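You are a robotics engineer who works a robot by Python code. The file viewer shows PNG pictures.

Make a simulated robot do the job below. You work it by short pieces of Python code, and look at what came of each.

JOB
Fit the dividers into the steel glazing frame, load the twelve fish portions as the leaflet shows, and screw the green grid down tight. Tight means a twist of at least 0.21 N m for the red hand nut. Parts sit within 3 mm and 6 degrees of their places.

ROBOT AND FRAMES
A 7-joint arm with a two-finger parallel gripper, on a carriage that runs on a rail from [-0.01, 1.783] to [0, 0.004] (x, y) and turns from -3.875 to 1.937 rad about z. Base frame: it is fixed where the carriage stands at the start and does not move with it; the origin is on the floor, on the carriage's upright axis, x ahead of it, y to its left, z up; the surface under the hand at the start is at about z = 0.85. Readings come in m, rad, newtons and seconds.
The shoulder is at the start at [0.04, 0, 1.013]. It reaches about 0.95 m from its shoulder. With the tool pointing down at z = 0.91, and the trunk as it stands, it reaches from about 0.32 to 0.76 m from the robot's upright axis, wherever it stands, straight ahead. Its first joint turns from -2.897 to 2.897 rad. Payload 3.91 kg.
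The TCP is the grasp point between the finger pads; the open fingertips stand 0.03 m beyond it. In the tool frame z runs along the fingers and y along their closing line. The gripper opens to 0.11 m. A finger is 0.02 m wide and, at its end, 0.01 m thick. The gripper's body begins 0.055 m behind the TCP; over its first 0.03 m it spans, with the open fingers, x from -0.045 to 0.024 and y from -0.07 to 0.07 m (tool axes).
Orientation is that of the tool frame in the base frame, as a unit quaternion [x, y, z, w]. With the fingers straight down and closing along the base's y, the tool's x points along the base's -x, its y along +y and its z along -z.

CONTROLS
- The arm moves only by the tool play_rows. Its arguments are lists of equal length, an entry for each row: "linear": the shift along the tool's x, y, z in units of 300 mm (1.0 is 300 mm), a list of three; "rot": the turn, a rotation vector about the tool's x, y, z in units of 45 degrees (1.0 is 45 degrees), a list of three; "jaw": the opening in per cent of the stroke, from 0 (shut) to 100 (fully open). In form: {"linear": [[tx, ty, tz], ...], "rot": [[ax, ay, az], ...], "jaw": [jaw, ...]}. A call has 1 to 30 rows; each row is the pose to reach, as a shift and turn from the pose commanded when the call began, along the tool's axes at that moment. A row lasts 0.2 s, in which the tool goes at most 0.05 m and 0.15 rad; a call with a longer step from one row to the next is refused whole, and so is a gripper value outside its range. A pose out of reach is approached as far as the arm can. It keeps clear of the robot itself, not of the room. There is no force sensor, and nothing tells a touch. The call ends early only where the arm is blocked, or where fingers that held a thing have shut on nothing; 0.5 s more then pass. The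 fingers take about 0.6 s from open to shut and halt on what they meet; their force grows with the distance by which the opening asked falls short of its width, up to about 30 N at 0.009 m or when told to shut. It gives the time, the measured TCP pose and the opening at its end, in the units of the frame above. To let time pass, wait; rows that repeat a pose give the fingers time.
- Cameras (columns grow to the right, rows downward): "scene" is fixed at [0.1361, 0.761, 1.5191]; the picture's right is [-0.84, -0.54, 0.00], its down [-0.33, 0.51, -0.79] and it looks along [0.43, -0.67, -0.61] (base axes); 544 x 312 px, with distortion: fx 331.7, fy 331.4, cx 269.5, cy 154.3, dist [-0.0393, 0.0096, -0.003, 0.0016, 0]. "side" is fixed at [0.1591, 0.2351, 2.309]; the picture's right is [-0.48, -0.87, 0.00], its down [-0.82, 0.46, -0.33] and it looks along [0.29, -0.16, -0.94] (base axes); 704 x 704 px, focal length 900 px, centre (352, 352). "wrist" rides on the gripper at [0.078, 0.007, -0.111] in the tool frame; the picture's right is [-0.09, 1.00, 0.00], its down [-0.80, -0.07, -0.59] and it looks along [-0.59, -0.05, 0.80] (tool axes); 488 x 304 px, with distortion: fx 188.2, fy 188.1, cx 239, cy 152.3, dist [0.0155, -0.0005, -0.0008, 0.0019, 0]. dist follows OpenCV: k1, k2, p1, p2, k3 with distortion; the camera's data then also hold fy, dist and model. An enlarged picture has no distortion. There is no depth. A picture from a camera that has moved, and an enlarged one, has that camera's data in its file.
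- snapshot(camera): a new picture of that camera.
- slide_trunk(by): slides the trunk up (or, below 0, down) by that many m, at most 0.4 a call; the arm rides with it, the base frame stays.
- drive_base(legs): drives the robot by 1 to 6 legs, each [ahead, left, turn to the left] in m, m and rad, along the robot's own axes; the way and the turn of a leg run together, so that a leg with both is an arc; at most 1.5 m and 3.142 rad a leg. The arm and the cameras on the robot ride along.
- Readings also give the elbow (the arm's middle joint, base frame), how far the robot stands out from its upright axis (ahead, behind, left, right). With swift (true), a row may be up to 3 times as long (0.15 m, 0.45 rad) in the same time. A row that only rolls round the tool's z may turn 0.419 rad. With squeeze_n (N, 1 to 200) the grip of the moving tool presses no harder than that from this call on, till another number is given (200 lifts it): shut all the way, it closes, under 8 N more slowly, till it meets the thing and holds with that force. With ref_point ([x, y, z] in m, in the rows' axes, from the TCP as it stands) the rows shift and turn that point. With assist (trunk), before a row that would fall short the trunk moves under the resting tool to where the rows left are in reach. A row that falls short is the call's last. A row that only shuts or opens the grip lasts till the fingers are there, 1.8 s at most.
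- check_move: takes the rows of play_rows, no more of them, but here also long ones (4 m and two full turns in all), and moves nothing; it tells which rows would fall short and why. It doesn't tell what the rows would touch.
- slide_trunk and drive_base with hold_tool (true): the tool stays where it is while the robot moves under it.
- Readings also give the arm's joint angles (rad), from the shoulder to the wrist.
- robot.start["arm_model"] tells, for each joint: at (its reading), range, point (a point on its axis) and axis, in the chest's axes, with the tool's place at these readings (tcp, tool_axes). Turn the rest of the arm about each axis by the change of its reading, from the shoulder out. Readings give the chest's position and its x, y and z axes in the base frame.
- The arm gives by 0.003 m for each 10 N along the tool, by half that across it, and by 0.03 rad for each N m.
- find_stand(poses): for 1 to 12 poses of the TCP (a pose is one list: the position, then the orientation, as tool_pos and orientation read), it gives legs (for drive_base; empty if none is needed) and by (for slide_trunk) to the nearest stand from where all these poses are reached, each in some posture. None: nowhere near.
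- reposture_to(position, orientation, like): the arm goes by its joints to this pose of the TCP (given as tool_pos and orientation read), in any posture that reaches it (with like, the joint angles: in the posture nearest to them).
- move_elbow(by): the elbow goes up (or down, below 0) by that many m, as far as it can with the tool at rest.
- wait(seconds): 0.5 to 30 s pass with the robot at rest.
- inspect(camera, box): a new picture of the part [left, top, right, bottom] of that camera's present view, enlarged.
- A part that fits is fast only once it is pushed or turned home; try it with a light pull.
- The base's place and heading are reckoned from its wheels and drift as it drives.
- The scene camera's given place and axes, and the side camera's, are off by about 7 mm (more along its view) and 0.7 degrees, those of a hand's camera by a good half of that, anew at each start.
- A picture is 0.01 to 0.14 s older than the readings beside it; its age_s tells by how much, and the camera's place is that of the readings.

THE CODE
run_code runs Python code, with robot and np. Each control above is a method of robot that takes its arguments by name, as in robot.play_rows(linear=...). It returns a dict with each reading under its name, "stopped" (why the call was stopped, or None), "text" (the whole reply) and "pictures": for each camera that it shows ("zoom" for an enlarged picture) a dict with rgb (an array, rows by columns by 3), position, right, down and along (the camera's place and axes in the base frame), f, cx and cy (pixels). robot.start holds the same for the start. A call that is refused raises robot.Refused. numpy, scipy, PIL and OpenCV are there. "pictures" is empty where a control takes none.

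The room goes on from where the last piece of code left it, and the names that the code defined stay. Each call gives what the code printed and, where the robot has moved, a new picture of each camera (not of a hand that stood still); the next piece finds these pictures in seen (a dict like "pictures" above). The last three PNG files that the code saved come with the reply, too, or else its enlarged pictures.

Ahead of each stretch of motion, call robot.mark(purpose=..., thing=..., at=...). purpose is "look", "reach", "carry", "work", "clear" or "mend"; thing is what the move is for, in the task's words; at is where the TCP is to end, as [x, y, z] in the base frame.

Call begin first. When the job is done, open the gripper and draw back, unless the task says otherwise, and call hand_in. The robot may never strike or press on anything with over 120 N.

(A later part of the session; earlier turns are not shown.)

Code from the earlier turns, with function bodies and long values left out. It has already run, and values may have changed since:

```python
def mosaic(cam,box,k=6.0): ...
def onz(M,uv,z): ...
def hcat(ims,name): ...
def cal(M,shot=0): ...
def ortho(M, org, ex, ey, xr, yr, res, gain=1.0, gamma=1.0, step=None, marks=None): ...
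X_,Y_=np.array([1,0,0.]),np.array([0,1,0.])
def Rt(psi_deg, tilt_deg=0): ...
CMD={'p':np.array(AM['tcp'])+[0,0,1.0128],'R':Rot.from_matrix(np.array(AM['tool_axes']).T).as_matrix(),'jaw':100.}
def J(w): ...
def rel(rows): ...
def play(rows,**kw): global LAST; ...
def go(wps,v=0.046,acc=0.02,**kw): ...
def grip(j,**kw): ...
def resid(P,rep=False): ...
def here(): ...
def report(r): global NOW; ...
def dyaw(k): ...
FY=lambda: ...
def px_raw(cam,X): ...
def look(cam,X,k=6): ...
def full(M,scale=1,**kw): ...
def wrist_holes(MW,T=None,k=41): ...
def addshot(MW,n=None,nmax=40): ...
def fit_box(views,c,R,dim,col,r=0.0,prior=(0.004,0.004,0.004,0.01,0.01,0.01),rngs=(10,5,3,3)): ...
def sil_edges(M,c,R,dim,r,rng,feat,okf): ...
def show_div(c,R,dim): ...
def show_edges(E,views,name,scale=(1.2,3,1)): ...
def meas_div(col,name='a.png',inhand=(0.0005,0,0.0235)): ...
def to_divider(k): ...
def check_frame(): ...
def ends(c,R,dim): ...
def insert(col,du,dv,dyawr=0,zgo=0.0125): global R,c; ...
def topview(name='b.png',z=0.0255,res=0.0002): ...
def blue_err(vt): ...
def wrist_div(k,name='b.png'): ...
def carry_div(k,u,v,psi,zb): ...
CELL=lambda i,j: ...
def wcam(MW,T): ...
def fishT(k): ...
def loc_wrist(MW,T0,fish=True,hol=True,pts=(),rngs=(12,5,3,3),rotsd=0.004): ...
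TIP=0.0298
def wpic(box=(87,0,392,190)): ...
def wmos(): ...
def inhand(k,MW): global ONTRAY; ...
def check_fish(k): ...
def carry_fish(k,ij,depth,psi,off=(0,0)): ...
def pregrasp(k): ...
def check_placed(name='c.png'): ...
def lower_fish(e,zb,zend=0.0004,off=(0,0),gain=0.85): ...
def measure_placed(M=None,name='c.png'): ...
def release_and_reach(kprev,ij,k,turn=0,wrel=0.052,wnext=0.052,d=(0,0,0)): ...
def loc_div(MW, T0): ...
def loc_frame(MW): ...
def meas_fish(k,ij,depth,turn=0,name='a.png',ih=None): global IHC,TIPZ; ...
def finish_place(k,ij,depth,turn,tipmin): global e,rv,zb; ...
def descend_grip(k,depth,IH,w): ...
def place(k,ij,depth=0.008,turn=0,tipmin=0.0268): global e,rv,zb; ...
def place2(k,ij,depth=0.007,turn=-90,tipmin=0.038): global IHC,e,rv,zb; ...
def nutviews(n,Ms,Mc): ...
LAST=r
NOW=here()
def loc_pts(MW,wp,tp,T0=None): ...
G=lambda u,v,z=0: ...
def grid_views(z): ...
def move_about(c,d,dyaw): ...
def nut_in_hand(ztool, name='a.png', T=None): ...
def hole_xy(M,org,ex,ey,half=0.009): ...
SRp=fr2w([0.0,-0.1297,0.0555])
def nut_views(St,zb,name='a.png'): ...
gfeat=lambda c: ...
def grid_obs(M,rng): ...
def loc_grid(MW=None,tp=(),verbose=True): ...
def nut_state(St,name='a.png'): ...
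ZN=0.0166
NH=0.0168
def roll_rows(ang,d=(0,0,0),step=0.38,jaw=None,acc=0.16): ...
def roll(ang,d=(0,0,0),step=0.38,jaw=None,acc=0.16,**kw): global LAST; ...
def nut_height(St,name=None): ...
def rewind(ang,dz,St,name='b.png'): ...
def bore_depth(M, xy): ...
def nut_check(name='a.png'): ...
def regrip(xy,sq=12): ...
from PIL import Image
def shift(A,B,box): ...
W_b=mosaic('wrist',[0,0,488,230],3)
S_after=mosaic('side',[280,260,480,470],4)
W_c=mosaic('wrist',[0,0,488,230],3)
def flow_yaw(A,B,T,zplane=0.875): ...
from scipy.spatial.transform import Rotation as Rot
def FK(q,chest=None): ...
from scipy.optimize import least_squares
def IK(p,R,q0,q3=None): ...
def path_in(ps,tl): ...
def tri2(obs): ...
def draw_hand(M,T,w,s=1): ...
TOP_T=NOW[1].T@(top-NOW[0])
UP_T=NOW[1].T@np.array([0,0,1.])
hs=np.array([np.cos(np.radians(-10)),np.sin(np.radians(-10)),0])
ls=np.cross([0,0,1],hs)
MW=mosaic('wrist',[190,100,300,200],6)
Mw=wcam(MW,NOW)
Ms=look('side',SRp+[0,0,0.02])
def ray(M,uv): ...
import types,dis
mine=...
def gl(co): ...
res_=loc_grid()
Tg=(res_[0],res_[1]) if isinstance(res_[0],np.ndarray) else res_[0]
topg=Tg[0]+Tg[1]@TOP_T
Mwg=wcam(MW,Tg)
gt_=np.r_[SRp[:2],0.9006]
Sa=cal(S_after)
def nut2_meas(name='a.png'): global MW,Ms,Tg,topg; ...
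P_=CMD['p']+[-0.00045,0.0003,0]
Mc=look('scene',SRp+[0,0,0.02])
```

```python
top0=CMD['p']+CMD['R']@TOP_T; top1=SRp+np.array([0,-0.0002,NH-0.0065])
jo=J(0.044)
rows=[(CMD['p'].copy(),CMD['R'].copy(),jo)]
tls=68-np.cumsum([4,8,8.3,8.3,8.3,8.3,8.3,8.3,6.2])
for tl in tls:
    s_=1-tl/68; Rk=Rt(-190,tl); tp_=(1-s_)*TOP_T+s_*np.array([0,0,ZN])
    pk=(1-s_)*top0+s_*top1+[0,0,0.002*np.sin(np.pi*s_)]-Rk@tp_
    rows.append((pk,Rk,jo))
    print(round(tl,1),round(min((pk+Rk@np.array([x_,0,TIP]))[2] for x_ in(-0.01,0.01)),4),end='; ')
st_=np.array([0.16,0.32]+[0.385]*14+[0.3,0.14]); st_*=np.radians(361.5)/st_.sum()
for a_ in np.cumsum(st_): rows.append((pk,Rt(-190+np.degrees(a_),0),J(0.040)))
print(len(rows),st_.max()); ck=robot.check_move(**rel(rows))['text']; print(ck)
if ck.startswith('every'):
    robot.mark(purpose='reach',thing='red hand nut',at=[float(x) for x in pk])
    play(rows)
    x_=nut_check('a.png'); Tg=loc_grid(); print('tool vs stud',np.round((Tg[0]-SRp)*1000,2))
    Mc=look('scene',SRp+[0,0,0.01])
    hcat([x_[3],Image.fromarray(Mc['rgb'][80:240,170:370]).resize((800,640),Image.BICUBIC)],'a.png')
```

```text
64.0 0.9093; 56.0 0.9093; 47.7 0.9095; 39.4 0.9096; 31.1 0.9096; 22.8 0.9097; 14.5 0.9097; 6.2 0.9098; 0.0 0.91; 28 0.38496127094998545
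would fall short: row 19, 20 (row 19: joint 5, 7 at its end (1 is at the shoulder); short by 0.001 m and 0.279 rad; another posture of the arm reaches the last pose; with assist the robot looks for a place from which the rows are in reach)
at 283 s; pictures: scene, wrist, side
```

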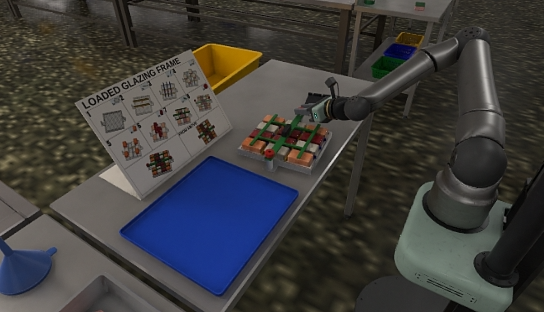

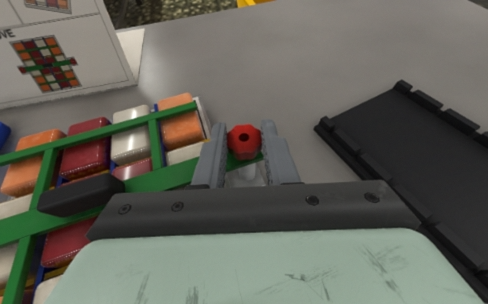

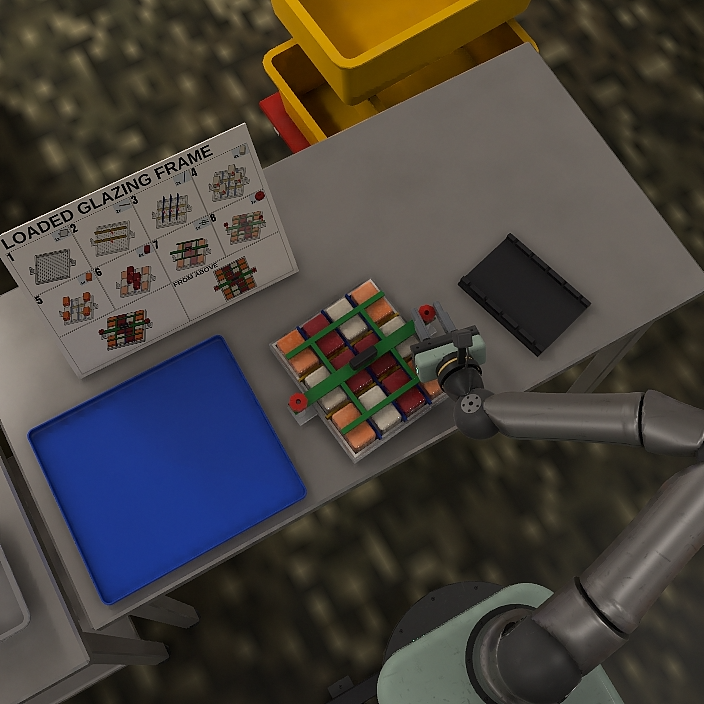

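```python
base_rows=rows[:10]
for back in (181.5,170,160,136.5):
    for fw in (360,337.5,315):
        rr=base_rows+[(pk,Rt(-190+back*k/7,0),36) for k in range(1,8)]+[(pk,Rt(-190+back-fw*k/13,0),36) for k in range(1,14)]
        print(back,fw,robot.check_move(**rel(rr))['text'][:150])
q0=np.array(LAST['joint angles'])
for q3 in (1.3,0.9,0.6,0.3):
    print(np.round(IK(pk,Rt(-190,0),np.array([0.9,0.8,q3,1.7,2.2,-1.1,0.6]),q3)[0],2))
```

```text
181.5 360 would fall short: row 17, 18, 26, 27, 28, 29, 30 (row 17: joint 5, 7 at its end (1 is at the shoulder); short by 0.001 m and 0.279 rad; another postur
181.5 337.5 would fall short: row 17, 18, 26, 27, 28, 29, 30 (row 17: joint 5, 7 at its end (1 is at the shoulder); short by 0.001 m and 0.279 rad; another postur
181.5 315 would fall short: row 17, 18, 27, 28, 29, 30 (row 17: joint 5, 7 at its end (1 is at the shoulder); short by 0.001 m and 0.279 rad; another posture of
170 360 every row is in reach
170 337.5 every row is in reach
170 315 every row is in reach
160 360 would fall short: row 29 (row 29: joint 5, 7 at its end (1 is at the shoulder); short by 0.001 m and 0.105 rad; another posture of the arm reaches the
160 337.5 would fall short: row 30 (row 30: joint 5, 7 at its end (1 is at the shoulder); short by 0.001 m and 0.227 rad; another posture of the arm reaches the
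160 315 every row is in reach
136.5 360 every row is in reach
136.5 337.5 would fall short: row 29, 30 (row 29: joint 5, 7 at its end (1 is at the shoulder); short by 0.001 m and 0.157 rad; another posture of the arm reaches
136.5 315 would fall short: row 30 (row 30: joint 5, 7 at its end (1 is at the shoulder); short by 0.001 m and 0.244 rad; another posture of the arm reaches the
[ 1.02  1.01  1.3   1.58  2.15 -1.34  0.58]
[ 0.86  0.76  0.9   1.58  2.5  -1.12  0.37]
[ 0.68  0.65  0.6   1.58  2.73 -1.04  0.21]
[ 0.48  0.6   0.3   1.58  2.94 -1.    0.05]
at 283 s; pictures: scene, wrist, side
```

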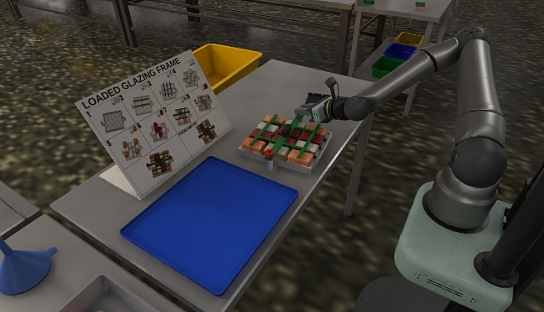

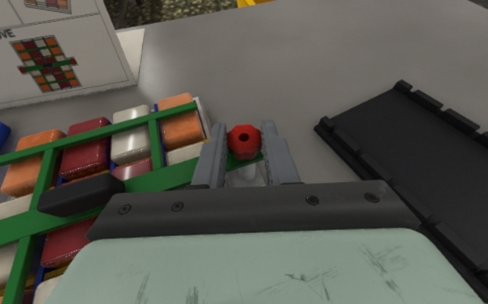

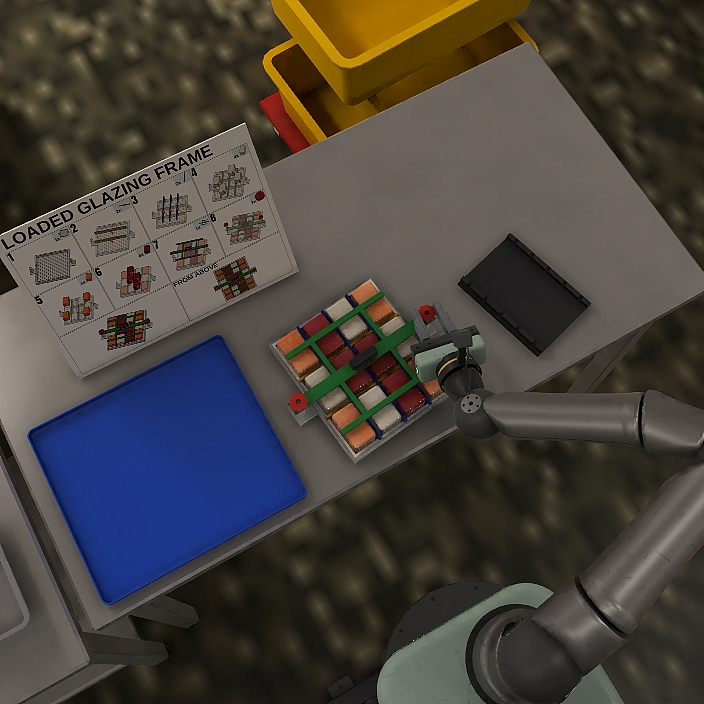

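```python
rows=[(p_,R_,J(0.046) if i==0 else J(0.050)) for i,(p_,R_,_) in enumerate(base_rows)]
st_=np.array([0.16,0.32,0.38,0.38,0.38,0.36,0.28,0.12]); st_*=np.radians(136.5)/st_.sum()
for a_ in np.cumsum(st_): rows.append((pk,Rt(-190+np.degrees(a_),0),J(0.040)))
ck=robot.check_move(**rel(rows))['text']; print(ck)
if ck.startswith('every'):
    robot.mark(purpose='reach',thing='red hand nut',at=[float(x) for x in pk])
    play(rows)
    print(LAST['joint angles'],LAST["joints allow a turn about the tool's z of"])
    x_=nut_check('a.png'); Tg=loc_grid(); print('tool vs stud',np.round((Tg[0]-SRp)*1000,2))
    Mc=look('scene',SRp+[0,0,0.01])
    hcat([x_[3],Image.fromarray(Mc['rgb'][80:240,170:370]).resize((800,640),Image.BICUBIC)],'a.png')
```

```text
every row is in reach
t 287.6 stop None pos [ 0.583  -0.1503  0.942 ] err mm [ 1.4 -0.3  2.2] mrad [-4.1  2.8  4.6] read- [-0.5  0.2 -2. ] w 0.0402 q [ 1.05  1.18  1.5   1.57  1.96 -1.51 -1.72] chest 1.0138
[1.047, 1.183, 1.497, 1.569, 1.958, -1.508, -1.719] [5.236, -1.222]
nut in hand [1.61 0.14] bore r 4.25 tip depth mm 10.04 nut vs fingers mrad 6.7 hand vs aim mrad -4.6 w 0.0402
loc_grid n [27, 16, 6, 8, 6, 20, 4] med 0.08 shift [-1.4  0.2 -0.   0.  -0.1 -0.1  0.1] sd [0.12 0.1  0.25] tp []
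tool vs stud [-0.03 -0.25 29.01]
at 288 s; pictures: scene, wrist, side, a.png
```

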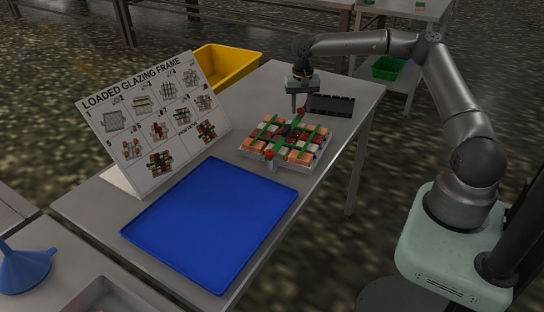

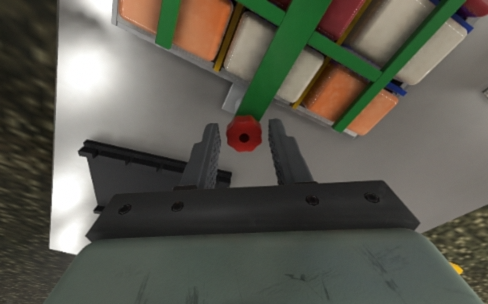

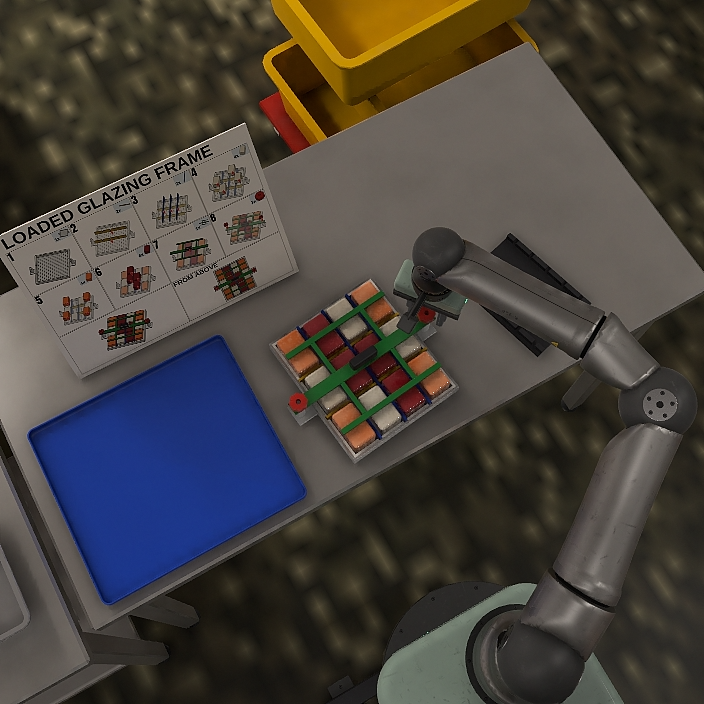

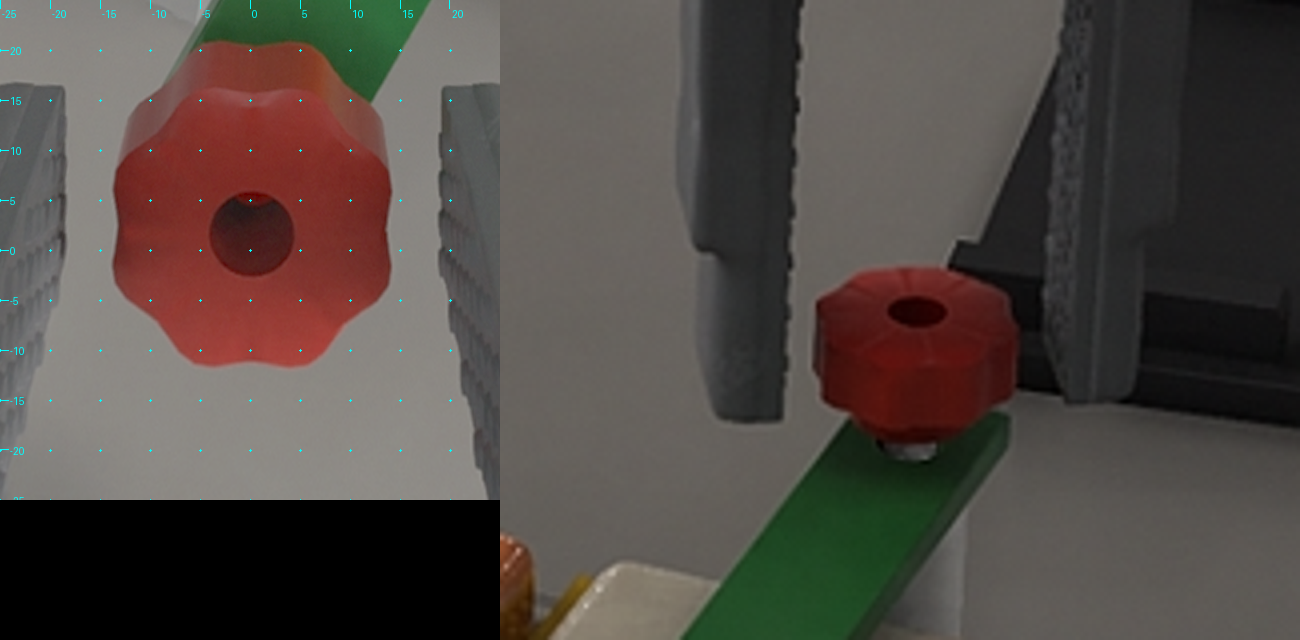

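```python
roll(-np.pi/4,d=(0,0,-0.002),jaw=J(0.038))
x_=nut_check('a.png'); Tg=loc_grid(); print('tool vs stud',np.round((Tg[0]-SRp)*1000,2),LAST["joints allow a turn about the tool's z of"])
for a_ in (315,337.5,360):
    print(a_,robot.check_move(**rel(roll_rows(np.radians(a_),d=(0,0,-0.002))))['text'][:150])
x_[3].save('a.png')
```

```text
t 288.9 stop None pos [ 0.5813 -0.1498  0.9373] err mm [-0.3  0.3 -0.5] mrad [-1.2 -0.6  1.4] read- [0.4 0.1 0.1] w 0.0371 q [ 1.05  1.26  1.58  1.57  1.88 -1.57 -2.47] chest 1.0137
nut in hand [-0.55  0.52] bore r 4.35 tip depth mm 10.0 nut vs fingers mrad 2.9 hand vs aim mrad -1.4 w 0.0371
loc_grid n [24, 25, 5, 20, 17] med 0.12 shift [-0.1 -0.7  1.7 -0.1 -0.  -0.3  0. ] sd [0.2  0.18 0.24] tp []
tool vs stud [-0.35 -0.62 26.05] [5.934, -0.524]
Traceback (most recent call last):
  File "code103", line 5, in <module>
    print(a_,robot.check_move(**rel(roll_rows(np.radians(a_),d=(0,0,-0.002))))['text'][:150])
                                ~~~^^^^^^^^^^^^^^^^^^^^^^^^^^^^^^^^^^^^^^^^^^
  File "code15", line 45, in rel
    return dict(linear=[(CMD['R'].T@(p-CMD['p'])/0.3).tolist() for p,R,j in rows],rot=[(Rot.from_matrix(CMD['R'].T@R).as_rotvec()/(np.pi/4)).tolist() for p,R,j in rows],jaw=[round(j,3) for p,R,j in rows])
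                                                                   ^^^^^
ValueError: too many values to unpack (expected 3)
at 289 s; pictures: scene, wrist, side, 1169_zoom.png, 1170_zoom.png, 1171_zoom.png
```

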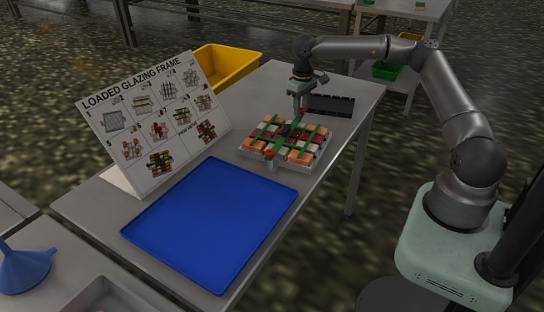

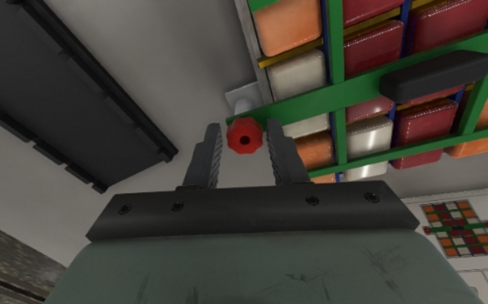

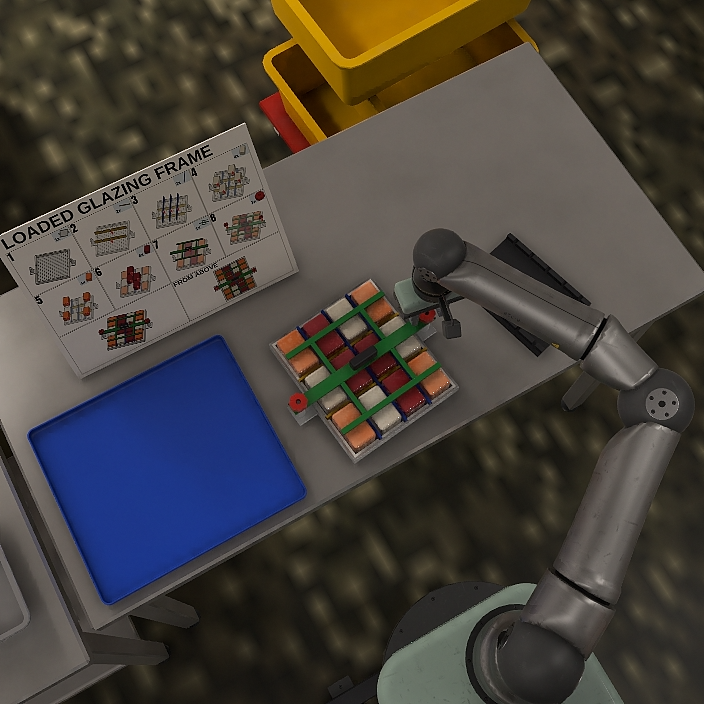

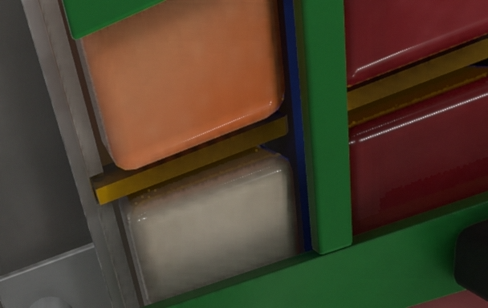

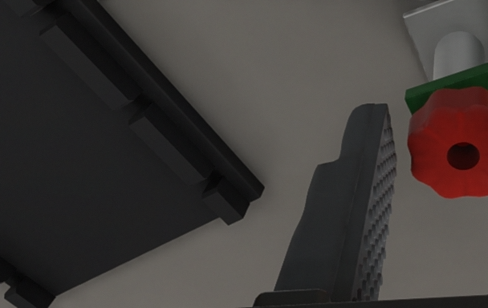

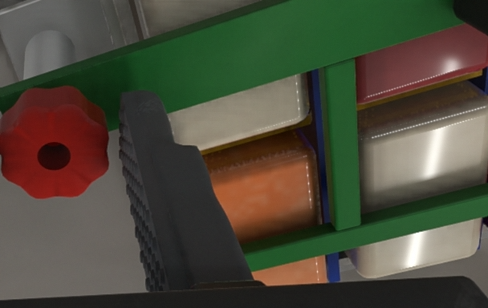

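```python
def ck_roll(deg,dz=0):
    n=int(abs(deg)/22)+1
    rr=[(CMD['p']+[0,0,dz*k/n],CMD['R']@Rot.from_rotvec([0,0,np.radians(deg)*k/n]).as_matrix(),CMD['jaw']) for k in range(1,n+1)]
    return robot.check_move(**rel(rr))['text']
ck=ck_roll(330,-0.0025); print(ck)
if ck.startswith('every'):
    robot.mark(purpose='work',thing='red hand nut',at=[float(x) for x in CMD['p']-[0,0,0.0025]])
    grip(0,squeeze_n=12)
    roll(np.radians(330),d=(0.0001,0.0002,-0.0025),jaw=0)
    x_=nut_check('a.png'); Tg=loc_grid(); print('tool vs stud',np.round((Tg[0]-SRp)*1000,2),LAST["joints allow a turn about the tool's z of"])
    x_[3].save('a.png')
```

```text
would fall short: row 9, 10, 11, 12, 13, 14, 15, 16 (row 9: joint 7 at its end (1 is at the shoulder); short by 0.0 m and 2.461 rad; another posture of the arm reaches the last pose; with assist the robot looks for a place from which the rows are in reach)
at 289 s; pictures: scene, wrist, side
```

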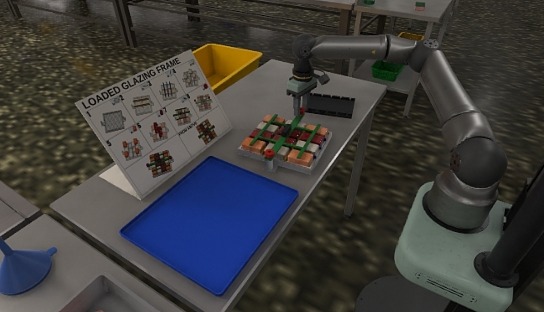

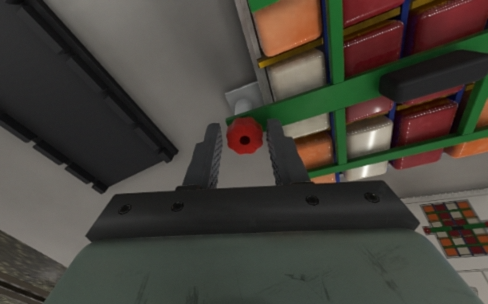

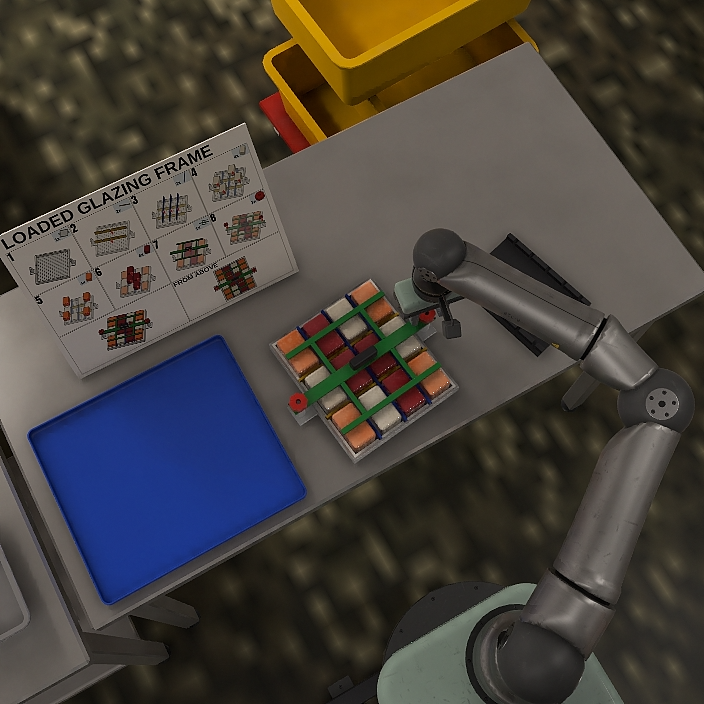

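```python
def ck_roll(deg,dz=0):
    n=int(abs(deg)/22)+1
    return robot.check_move(linear=[[0,0,-dz*k/n/0.3] for k in range(1,n+1)],rot=[[0,0,deg*k/n/45] for k in range(1,n+1)],jaw=[CMD['jaw']]*n)['text']
for a_ in (345,338,330): print(a_,ck_roll(a_,-0.0025)[:160])
ck=ck_roll(330,-0.0025)
if ck.startswith('every'):
    robot.mark(purpose='work',thing='red hand nut',at=[float(x) for x in CMD['p']-[0,0,0.0025]])
    grip(0,squeeze_n=12)
    roll(np.radians(330),d=(0.0001,0.0002,-0.0025),jaw=0)
    x_=nut_check('a.png'); Tg=loc_grid(); print('tool vs stud',np.round((Tg[0]-SRp)*1000,2),LAST["joints allow a turn about the tool's z of"])
    x_[3].save('a.png')
```

```text
345 every row is in reach
338 every row is in reach
330 every row is in reach
t 289.6 stop None pos [ 0.5813 -0.1492  0.9372] err mm [-0.3  0.9 -0.6] mrad [-0.1 -0.5  2.6] read- [ 0.2 -0.7 -0.2] w 0.0274 q [ 1.05  1.26  1.58  1.57  1.88 -1.57 -2.48] chest 1.0137
t 293.4 stop None pos [ 0.5818 -0.1501  0.9372] err mm [ 0.1 -0.2  1.9] mrad [ 3.6 -0.  -0.5] read- [ 1.8 -0.3 -1.2] w 0.0273 q [ 0.73  0.69  0.69  1.57  2.66 -1.05  2.85] chest 1.0145
nut in hand [-0.69 -0.04] bore r 4.36 tip depth mm 9.01 nut vs fingers mrad -2.3 hand vs aim mrad 0.5 w 0.0273
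loc_grid n [18, 16, 16, 15, 21] med 0.11 shift [-0.4  0.2  0.4  0.1 -0.  -0.1  0.1] sd [0.13 0.19 0.29] tp []
tool vs stud [-0.21  0.03 24.72] [0.175, -6.283]
at 293 s; pictures: scene, wrist, side, a.png
```

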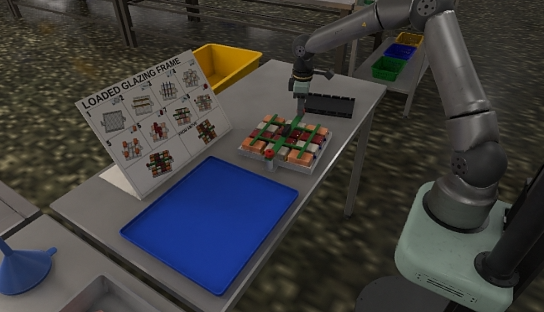

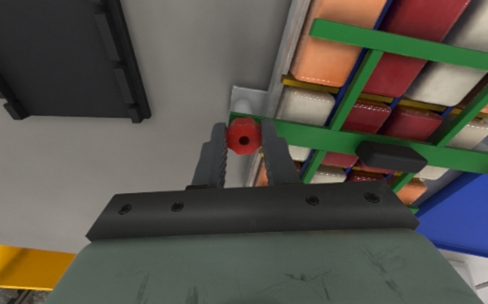

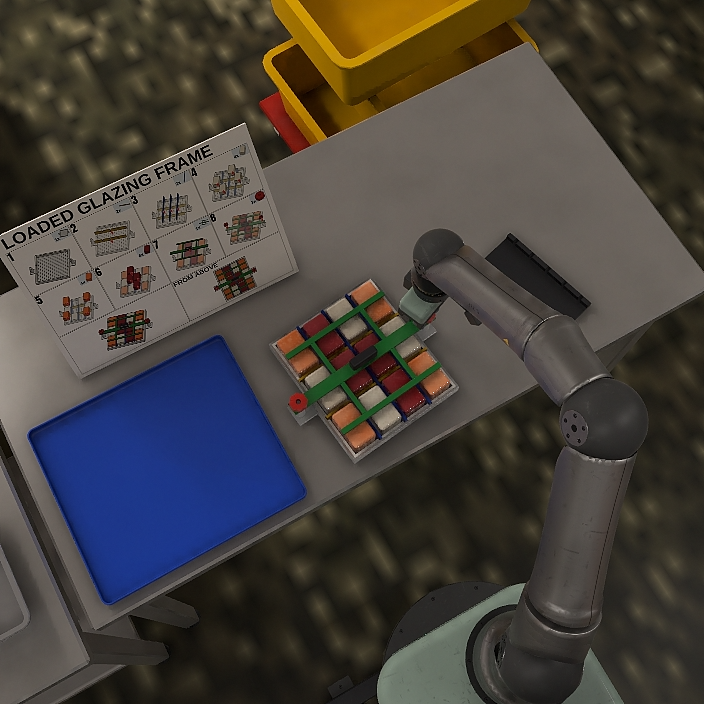

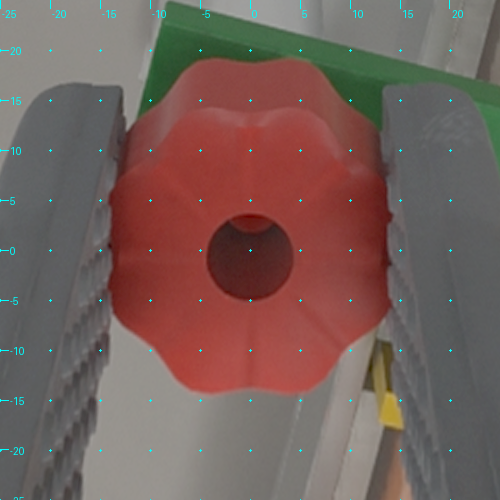

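```python
def show(fn):
    print(fn.__name__,' '.join((i.argrepr if i.opname.startswith(('LOAD','BINARY','COMPARE')) else ('='+i.argrepr+';' if i.opname.startswith('STORE') else i.opname[:9])) for i in dis.get_instructions(fn) if i.opname not in('PRECALL','PUSH_NULL','RESUME','KW_NAMES','POP_TOP')).replace('NULL + ',''))
show(rewind); show(regrip); show(roll)
```

```text
rewind play + NULL CMD 'p'  dz ez * + CMD 'R'  J + NULL 0.04 CALL BUILD_TUP BUILD_LIS CALL robot check_move () BUILD_MAP roll_rows + NULL ang UNARY_NEG CALL DICT_MERG CALL_FUNC 'text'  =t, t; startswith + NULL|self 'every' CALL TO_BOOL POP_JUMP_  t CALL RAISE_VAR roll + NULL ang UNARY_NEG CALL nut_height + NULL St CALL UNPACK_SE =a, im; nut_in_hand + NULL ZN CALL UNPACK_SE =M, im2; hole_xy + NULL M 0 0 ZN BUILD_LIS X_ Y_ CALL UNPACK_SE =xy, dia; print + NULL 'nut in open hand' xy 1000 * round + NULL|self 2 CALL CALL hcat + NULL im, im2 BUILD_LIS name CALL xy RETURN_VA
regrip play + NULL CMD 'p'  CMD 'R'  np r_ 0.4 xy 0  * 0.5 xy 1  * 0 BUILD_TUP  @ + CMD 'R'  0 BUILD_TUP BUILD_LIS sq ('squeeze_n',) CALL_KW RETURN_CO
roll roll_rows + NULL ang, d step, jaw acc CALL =A; robot play_rows () BUILD_MAP A DICT_MERG kw DICT_MERG CALL_FUNC =r, r; =LAST; CMD update + NULL|self CMD 'p'  d + CMD 'R'  Rz + NULL ang CALL @ A 'jaw'  -1  ('p', 'R', 'jaw') CALL_KW LOG append + NULL|self dict + NULL CMD CALL r items + NULL|self CALL GET_ITER k v SWAP BUILD_MAP SWAP GET_ITER FOR_ITER UNPACK_SE =k, v; k 'pictures' bool(!=) POP_JUMP_ JUMP_BACK k, v MAP_ADD JUMP_BACK END_FOR SWAP =v; =k; BUILD_TUP CALL report + NULL r CALL r 'stopped'  TO_BOOL POP_JUMP_ print + NULL r 'text'  CALL RuntimeError + NULL 'stopped' CALL RAISE_VAR r RETURN_VA SWAP SWAP =v; =k; RERAISE
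at 293 s; pictures: none, as the robot has not moved
```

```python
robot.mark(purpose='work',thing='red hand nut',at=[float(x) for x in SRp+[0,0,0.0225]])
for deg,dz in ((315,0.002),(315,0.0),(270,0.0)):
    xy=rewind(np.radians(deg),dz,SRp)
    assert np.abs(xy).max()<0.003
    ck=ck_roll(deg,-0.001); assert ck.startswith('every'),ck
    regrip(xy)
    roll(np.radians(deg),d=np.array([0,0,-0.00125*deg/360]),jaw=0)
    x_=nut_check('a.png')
    if x_[1]<0.0054 or LAST['gripper_width']>0.0283: break
Tg=loc_grid(); print('tool vs stud',np.round((Tg[0]-SRp)*1000,2),LAST["joints allow a turn about the tool's z of"])
x_[3].save('a.png')
```

```text
t 294.6 stop None pos [ 0.5816 -0.1504  0.9377] err mm [-0.  -0.5  0.4] mrad [ 5.6  0.2 -1.2] read- [-0.5  0.9 -0.4] w 0.04 q [ 0.73  0.69  0.69  1.57  2.66 -1.06  2.85] chest 1.0145
t 298.2 stop None pos [ 0.5806 -0.1491  0.9364] err mm [-1.1  0.8 -0.9] mrad [ 2.8 -0.7  4.3] read- [ 0.2 -0.1  0.5] w 0.04 q [ 1.05  1.25  1.56  1.58  1.9  -1.56 -2.22] chest 1.0145
nut in open hand [-0.54 -0.23]
t 299.4 stop None pos [ 0.5806 -0.1493  0.9364] err mm [-1.2  0.8 -0.9] mrad [ 2.1 -0.2  4.1] read- [ 0.1 -0.1  0.6] w 0.0273 q [ 1.05  1.25  1.56  1.58  1.9  -1.56 -2.22] chest 1.0145
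t 303.0 stop None pos [ 0.5822 -0.1502  0.9368] err mm [ 0.3 -0.2  0.6] mrad [ 0.9  5.7 -2.7] read- [ 0.1  0.9 -2.1] w 0.0273 q [ 0.73  0.69  0.68  1.57  2.66 -1.06  2.85] chest 1.0141
nut in hand [-0.51 -0.05] bore r 4.34 tip depth mm 7.63 nut vs fingers mrad -4.5 hand vs aim mrad 2.7 w 0.0273
t 303.5 stop None pos [ 0.5833 -0.1483  0.9369] err mm [1.4 1.8 0.7] mrad [ 2.   4.  -3.6] read- [ 0.2 -1.6 -2.2] w 0.0404 q [ 0.72  0.69  0.68  1.57  2.66 -1.06  2.85] chest 1.0142
t 307.1 stop None pos [ 0.5833 -0.1489  0.9362] err mm [1.5 1.2 0. ] mrad [ 2.6 -2.   4. ] read- [-0.3 -1.2 -1.6] w 0.0404 q [ 1.05  1.25  1.56  1.58  1.9  -1.55 -2.22] chest 1.0129
nut in open hand [-0.31 -0.78]
t 308.1 stop None pos [ 0.5805 -0.1507  0.9351] err mm [-1.3 -0.3 -1.1] mrad [ 2.7 -1.4 -1.3] read- [ 1.7  1.1 -0.6] w 0.0273 q [ 1.05  1.24  1.55  1.58  1.9  -1.55 -2.21] chest 1.0129
t 311.7 stop None pos [ 0.5821 -0.1496  0.9355] err mm [0.3 0.8 0.4] mrad [ 2.6  3.2 -1.1] read- [ 0.3 -0.7 -1.7] w 0.0273 q [ 0.74  0.69  0.7   1.58  2.65 -1.06  2.86] chest 1.0142
nut in hand [-0.68 -0.06] bore r 4.35 tip depth mm 6.68 nut vs fingers mrad -5.5 hand vs aim mrad 1.1 w 0.0273
t 312.2 stop None pos [ 0.5822 -0.1496  0.9355] err mm [0.4 0.9 0.4] mrad [ 2.5  3.5 -2. ] read- [ 0.2 -0.7 -1.7] w 0.0404 q [ 0.74  0.69  0.7   1.58  2.65 -1.06  2.86] chest 1.0142
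t 315.5 stop None pos [ 0.5825 -0.1491  0.9343] err mm [ 0.7  1.4 -0.8] mrad [-1.1 -1.1  6.5] read- [-0.2 -0.9 -0.7] w 0.0404 q [ 1.05  1.19  1.49  1.58  1.95 -1.49 -1.45] chest 1.0146
nut in open hand [-0.69 -0.04]
t 316.6 stop None pos [ 0.583  -0.1501  0.9344] err mm [ 1.1  0.7 -0.7] mrad [-0.7  0.9 -2.2] read- [-1.2  0.1 -0.1] w 0.0273 q [ 1.05  1.19  1.49  1.58  1.95 -1.49 -1.45] chest 1.0146
t 319.8 stop None pos [ 0.5829 -0.15    0.9333] err mm [ 1.   0.7 -0.9] mrad [5.7 0.2 0.1] read- [ 0.3 -0.1  0.5] w 0.0272 q [ 0.75  0.7   0.72  1.58  2.64 -1.06  2.87] chest 1.0138
nut in hand [-0.08 -0.04] bore r 4.35 tip depth mm 5.76 nut vs fingers mrad -7.0 hand vs aim mrad -0.1 w 0.0272
loc_grid n [18, 15, 15, 15, 21] med 0.14 shift [-1.   0.3  1.2  0.1 -0.  -0.3  0.1] sd [0.13 0.2  0.3 ] tp []
tool vs stud [ 0.35  0.22 21.58] [0.175, -6.283]
at 320 s; pictures: scene, wrist, side, b.png, a.png
```

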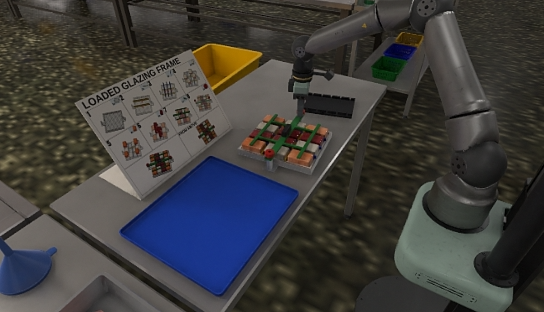

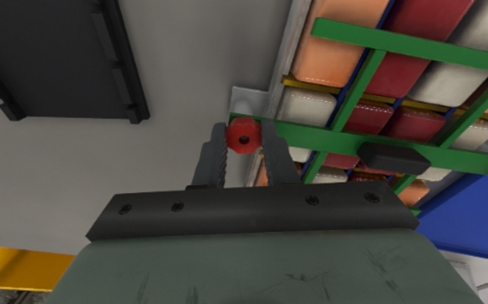

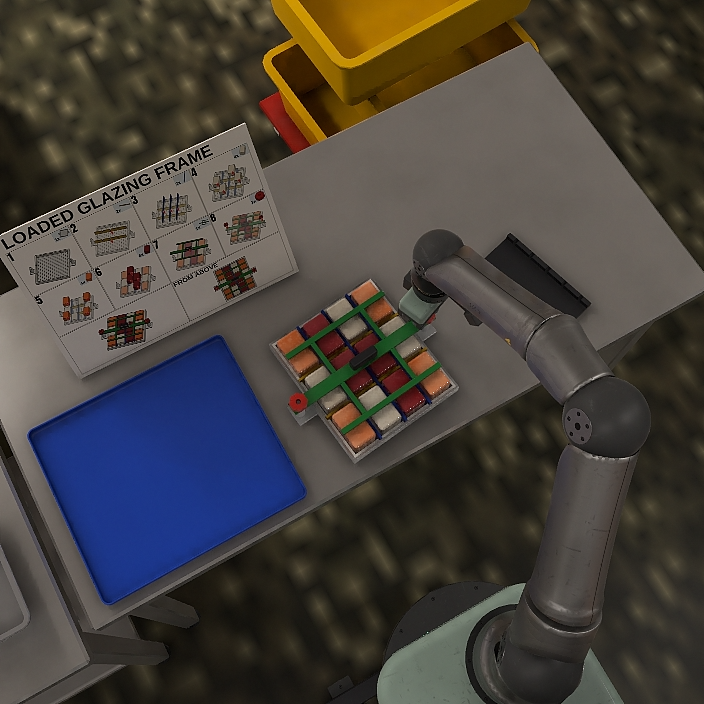

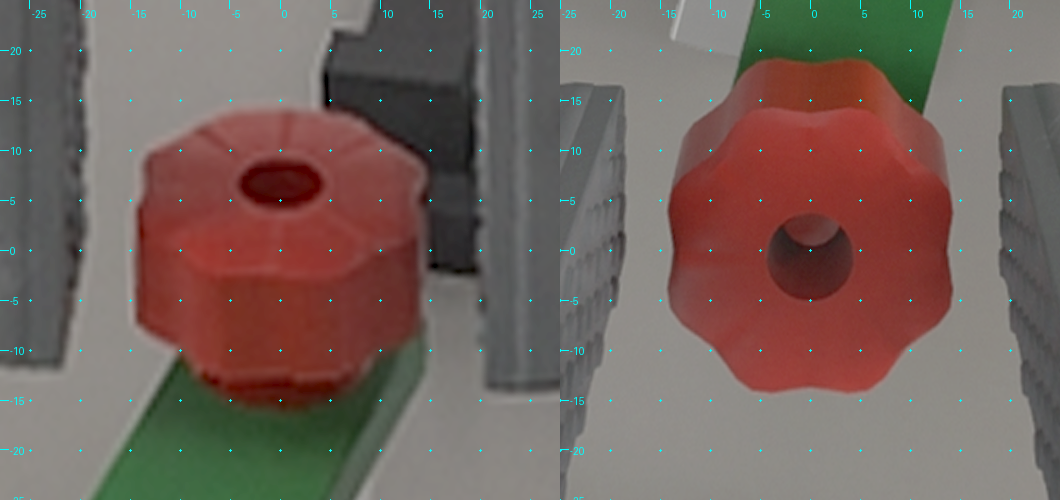

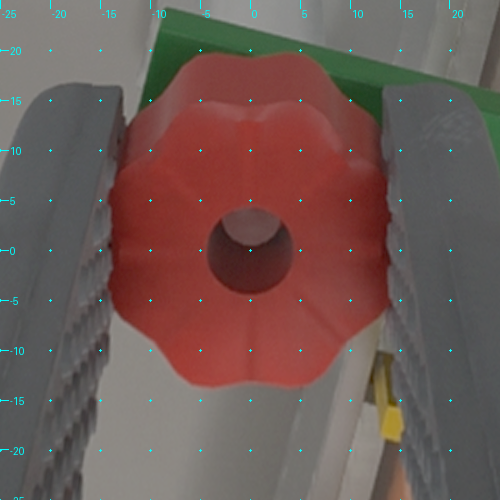

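```python
S_b2=mosaic('side',[260,260,480,470],4)
robot.mark(purpose='work',thing='red hand nut',at=[float(x) for x in SRp+[0,0,0.0215]])
xy=rewind(np.radians(270),0.0003,SRp); assert np.abs(xy).max()<0.003
regrip(xy,sq=30)
tot=0; step_=np.radians(155)
while tot+step_<np.radians(274):
    roll(step_,d=np.array([0,0,-0.00125*step_/2/np.pi]),jaw=0,step=0.38 if step_>1 else 0.13); tot+=step_
    x_=nut_check('a.png'); print('  turned',round(np.degrees(tot)))
    if x_[2]<-0.035 or x_[2]>0.1 or LAST['gripper_width']>0.0276: break
    step_=0.25
x_[3].save('a.png')
```

```text
t 320.3 stop None pos [ 0.5813 -0.1509  0.9345] err mm [-0.5 -0.1  0. ] mrad [ 4.3 -0.  -4.2] read- [ 0.8  0.4 -1.7] w 0.0401 q [ 0.75  0.7   0.72  1.58  2.64 -1.06  2.87] chest 1.0139
t 323.5 stop None pos [ 0.582  -0.1521  0.9336] err mm [ 0.1 -1.3 -0.9] mrad [ 0.6 -2.7  5.4] read- [-0.2  1.8 -0.4] w 0.0401 q [ 1.05  1.2   1.5   1.58  1.94 -1.5  -1.45] chest 1.0143
nut in open hand [ 0.57 -0.13]
t 324.1 stop None pos [ 0.5818 -0.152   0.9337] err mm [ 0.1 -1.5 -0.8] mrad [ 0.2 -2.1  5.1] read- [-0.1  1.7 -0.4] w 0.0268 q [ 1.05  1.2   1.5   1.58  1.95 -1.5  -1.45] chest 1.0143
t 326.3 stop None pos [ 0.5805 -0.1492  0.9337] err mm [-1.2  1.4 -0.3] mrad [ 1.9  1.6 -4.7] read- [ 1.3 -0.7 -1.6] w 0.0268 q [ 0.96  0.9   1.13  1.58  2.28 -1.23  1.1 ] chest 1.0139
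nut in hand [ 0.52 -0.06] bore r 4.3 tip depth mm 5.28 nut vs fingers mrad 1.5 hand vs aim mrad 4.7 w 0.0268
  turned 155
t 327.0 stop None pos [ 0.582  -0.1499  0.9345] err mm [0.2 0.6 0.6] mrad [ 0.4 -0.1 -2.5] read- [ 0.   0.1 -2.5] w 0.0268 q [ 0.94  0.87  1.08  1.58  2.33 -1.2   1.32] chest 1.0139
nut in hand [ 0.53 -0.05] bore r 4.31 tip depth mm 5.18 nut vs fingers mrad -1.5 hand vs aim mrad 2.5 w 0.0268
  turned 169
t 327.7 stop None pos [ 0.582  -0.1497  0.9346] err mm [0.2 0.8 0.7] mrad [ 1.9  0.6 -3.6] read- [ 0.2  0.  -2.6] w 0.0268 q [ 0.92  0.84  1.03  1.58  2.38 -1.17  1.54] chest 1.014
nut in hand [ 0.48 -0.04] bore r 4.27 tip depth mm 5.24 nut vs fingers mrad 3.0 hand vs aim mrad 3.6 w 0.0268
  turned 184
t 328.5 stop None pos [ 0.5831 -0.1489  0.9345] err mm [1.3 1.6 0.7] mrad [ 1.6  0.2 -1.2] read- [-0.5  0.  -1. ] w 0.0268 q [ 0.9   0.82  1.    1.58  2.4  -1.16  1.77] chest 1.014
nut in hand [ 0.51 -0.06] bore r 4.29 tip depth mm 5.18 nut vs fingers mrad -1.6 hand vs aim mrad 1.2 w 0.0268
  turned 198
t 329.2 stop None pos [ 0.5809 -0.1497  0.9335] err mm [-0.9  0.8 -0.3] mrad [1.2 0.4 2.3] read- [1.9 0.8 0. ] w 0.0268 q [ 0.87  0.79  0.94  1.58  2.45 -1.13  1.99] chest 1.0139
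nut in hand [ 0.5  -0.06] bore r 4.27 tip depth mm 5.21 nut vs fingers mrad 1.1 hand vs aim mrad -2.3 w 0.0268
  turned 212
t 329.9 stop None pos [ 0.5811 -0.1492  0.9336] err mm [-0.6  1.3 -0.1] mrad [2.3 1.8 7.4] read- [ 1.9  0.2 -0.1] w 0.0268 q [ 0.84  0.77  0.89  1.58  2.5  -1.11  2.2 ] chest 1.014
nut in hand [ 0.53 -0.05] bore r 4.3 tip depth mm 5.15 nut vs fingers mrad 2.3 hand vs aim mrad -7.4 w 0.0268
  turned 227
t 330.6 stop None pos [ 0.5816 -0.1497  0.9328] err mm [-0.2  0.8 -0.9] mrad [ 4.1  0.8 17.7] read- [1.5 0.5 0.7] w 0.0268 q [ 0.82  0.74  0.83  1.58  2.55 -1.09  2.41] chest 1.014
nut in hand [ 0.36 -0.04] bore r 4.3 tip depth mm 5.07 nut vs fingers mrad -17.5 hand vs aim mrad -17.7 w 0.0268
  turned 241
t 331.3 stop None pos [ 0.5807 -0.1505  0.9338] err mm [-1.1  0.   0.2] mrad [ 1.8  0.4 15.3] read- [ 0.2  1.1 -0.7] w 0.0278 q [ 0.78  0.72  0.77  1.58  2.59 -1.07  2.62] chest 1.014
nut in hand [-0.51 -0.05] bore r 4.31 tip depth mm 4.95 nut vs fingers mrad -110.1 hand vs aim mrad -15.3 w 0.0278
  turned 255
at 331 s; pictures: scene, wrist, side, b.png, a.png
```

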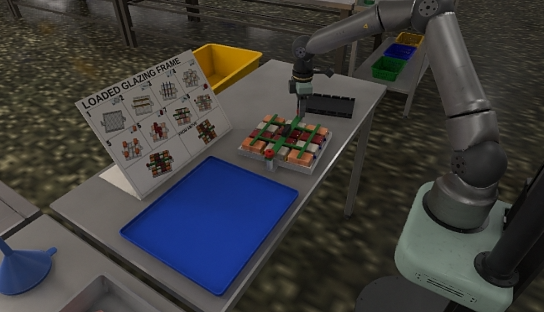

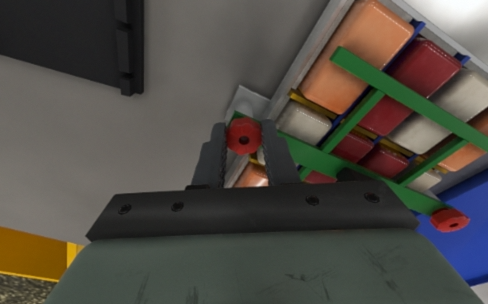

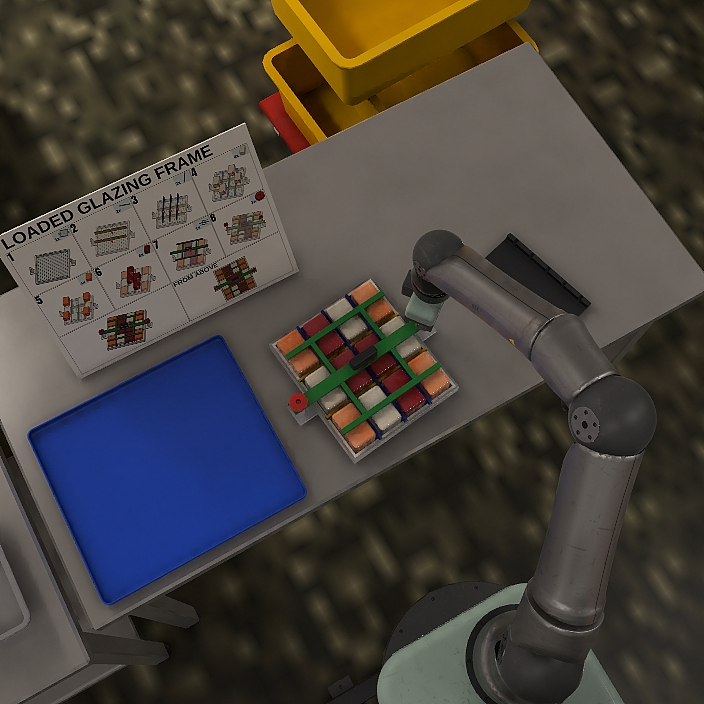

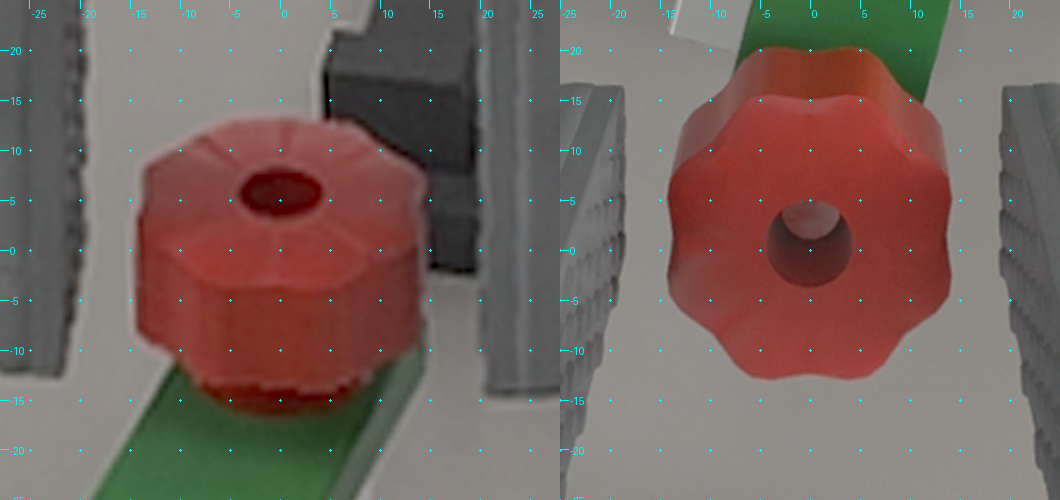

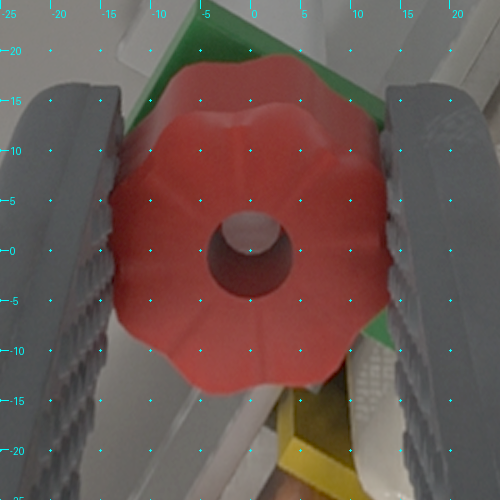

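```python
W_d=mosaic('wrist',[0,0,488,230],3); T_d=(NOW[0].copy(),NOW[1].copy()); q_d=LAST['joint angles']
robot.mark(purpose='clear',thing='red hand nut',at=[float(x) for x in CMD['p']])
grip(J(0.046))
W_e=mosaic('wrist',[0,0,488,230],3)
def spring(A,B,T):
    a,b=flow_yaw(A,B,T)
    Pa=onz(wcam(A,T),a,0.885)[:,:2]-T[0][:2]; Pb=onz(wcam(B,T),b,0.885)[:,:2]-T[0][:2]
    ok=np.linalg.norm(Pa,axis=1)<0.25; Pa,Pb=Pa[ok],Pb[ok]
    s=least_squares(lambda x:(Pa+x[:2]+x[2]*np.c_[-Pa[:,1],Pa[:,0]]-Pb).ravel()/1e-4,np.zeros(3),loss='cauchy',x_scale=1e-3)
    return len(Pa),np.round(s.x*1000,2),'N m',round(abs(s.x[2])/0.03,2)
print('nut 2',spring(W_d,W_e,T_d),'q7',q_d[6],LAST['joint angles'][6])
print('nut 1',spring(W_b,W_c,(np.array([0.5518,0.1085,0.9342]),Rt(-45.3,0))))
S_a2=mosaic('side',[260,260,480,470],4)
print('frame shift px',shift(S_b2,S_a2,[360,50,520,200]),shift(S_b2,S_a2,[80,500,220,660]),shift(S_b2,S_a2,[680,420,820,560]))
x_=nut_check('a.png'); x_[3].save('a.png')
```

```text
t 331.9 stop None pos [ 0.5815 -0.1508  0.9331] err mm [-0.2 -0.2 -0.5] mrad [ 1.8  2.1 -0.6] read- [-0.6  1.4 -0.1] w 0.0459 q [ 0.78  0.72  0.77  1.58  2.6  -1.07  2.64] chest 1.014
nut 2 (107, array([ 0.04,  0.1 , 17.39]), 'N m', np.float64(0.58)) q7 2.625 2.641
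nut 1 (67, array([ 0.02, -0.28, 12.1 ]), 'N m', np.float64(0.4))
frame shift px (array([-0.0256, -0.0208], dtype=float32), 0.9996253500225524) (array([0.0564, 0.0249], dtype=float32), 0.9991452370706764) (array([-0.0164, -0.0411], dtype=float32), 0.998511540035267)
nut in hand [-0.64 -0.03] bore r 4.32 tip depth mm 5.07 nut vs fingers mrad -128.5 hand vs aim mrad 0.6 w 0.0459
at 332 s; pictures: scene, wrist, side, a.png
```

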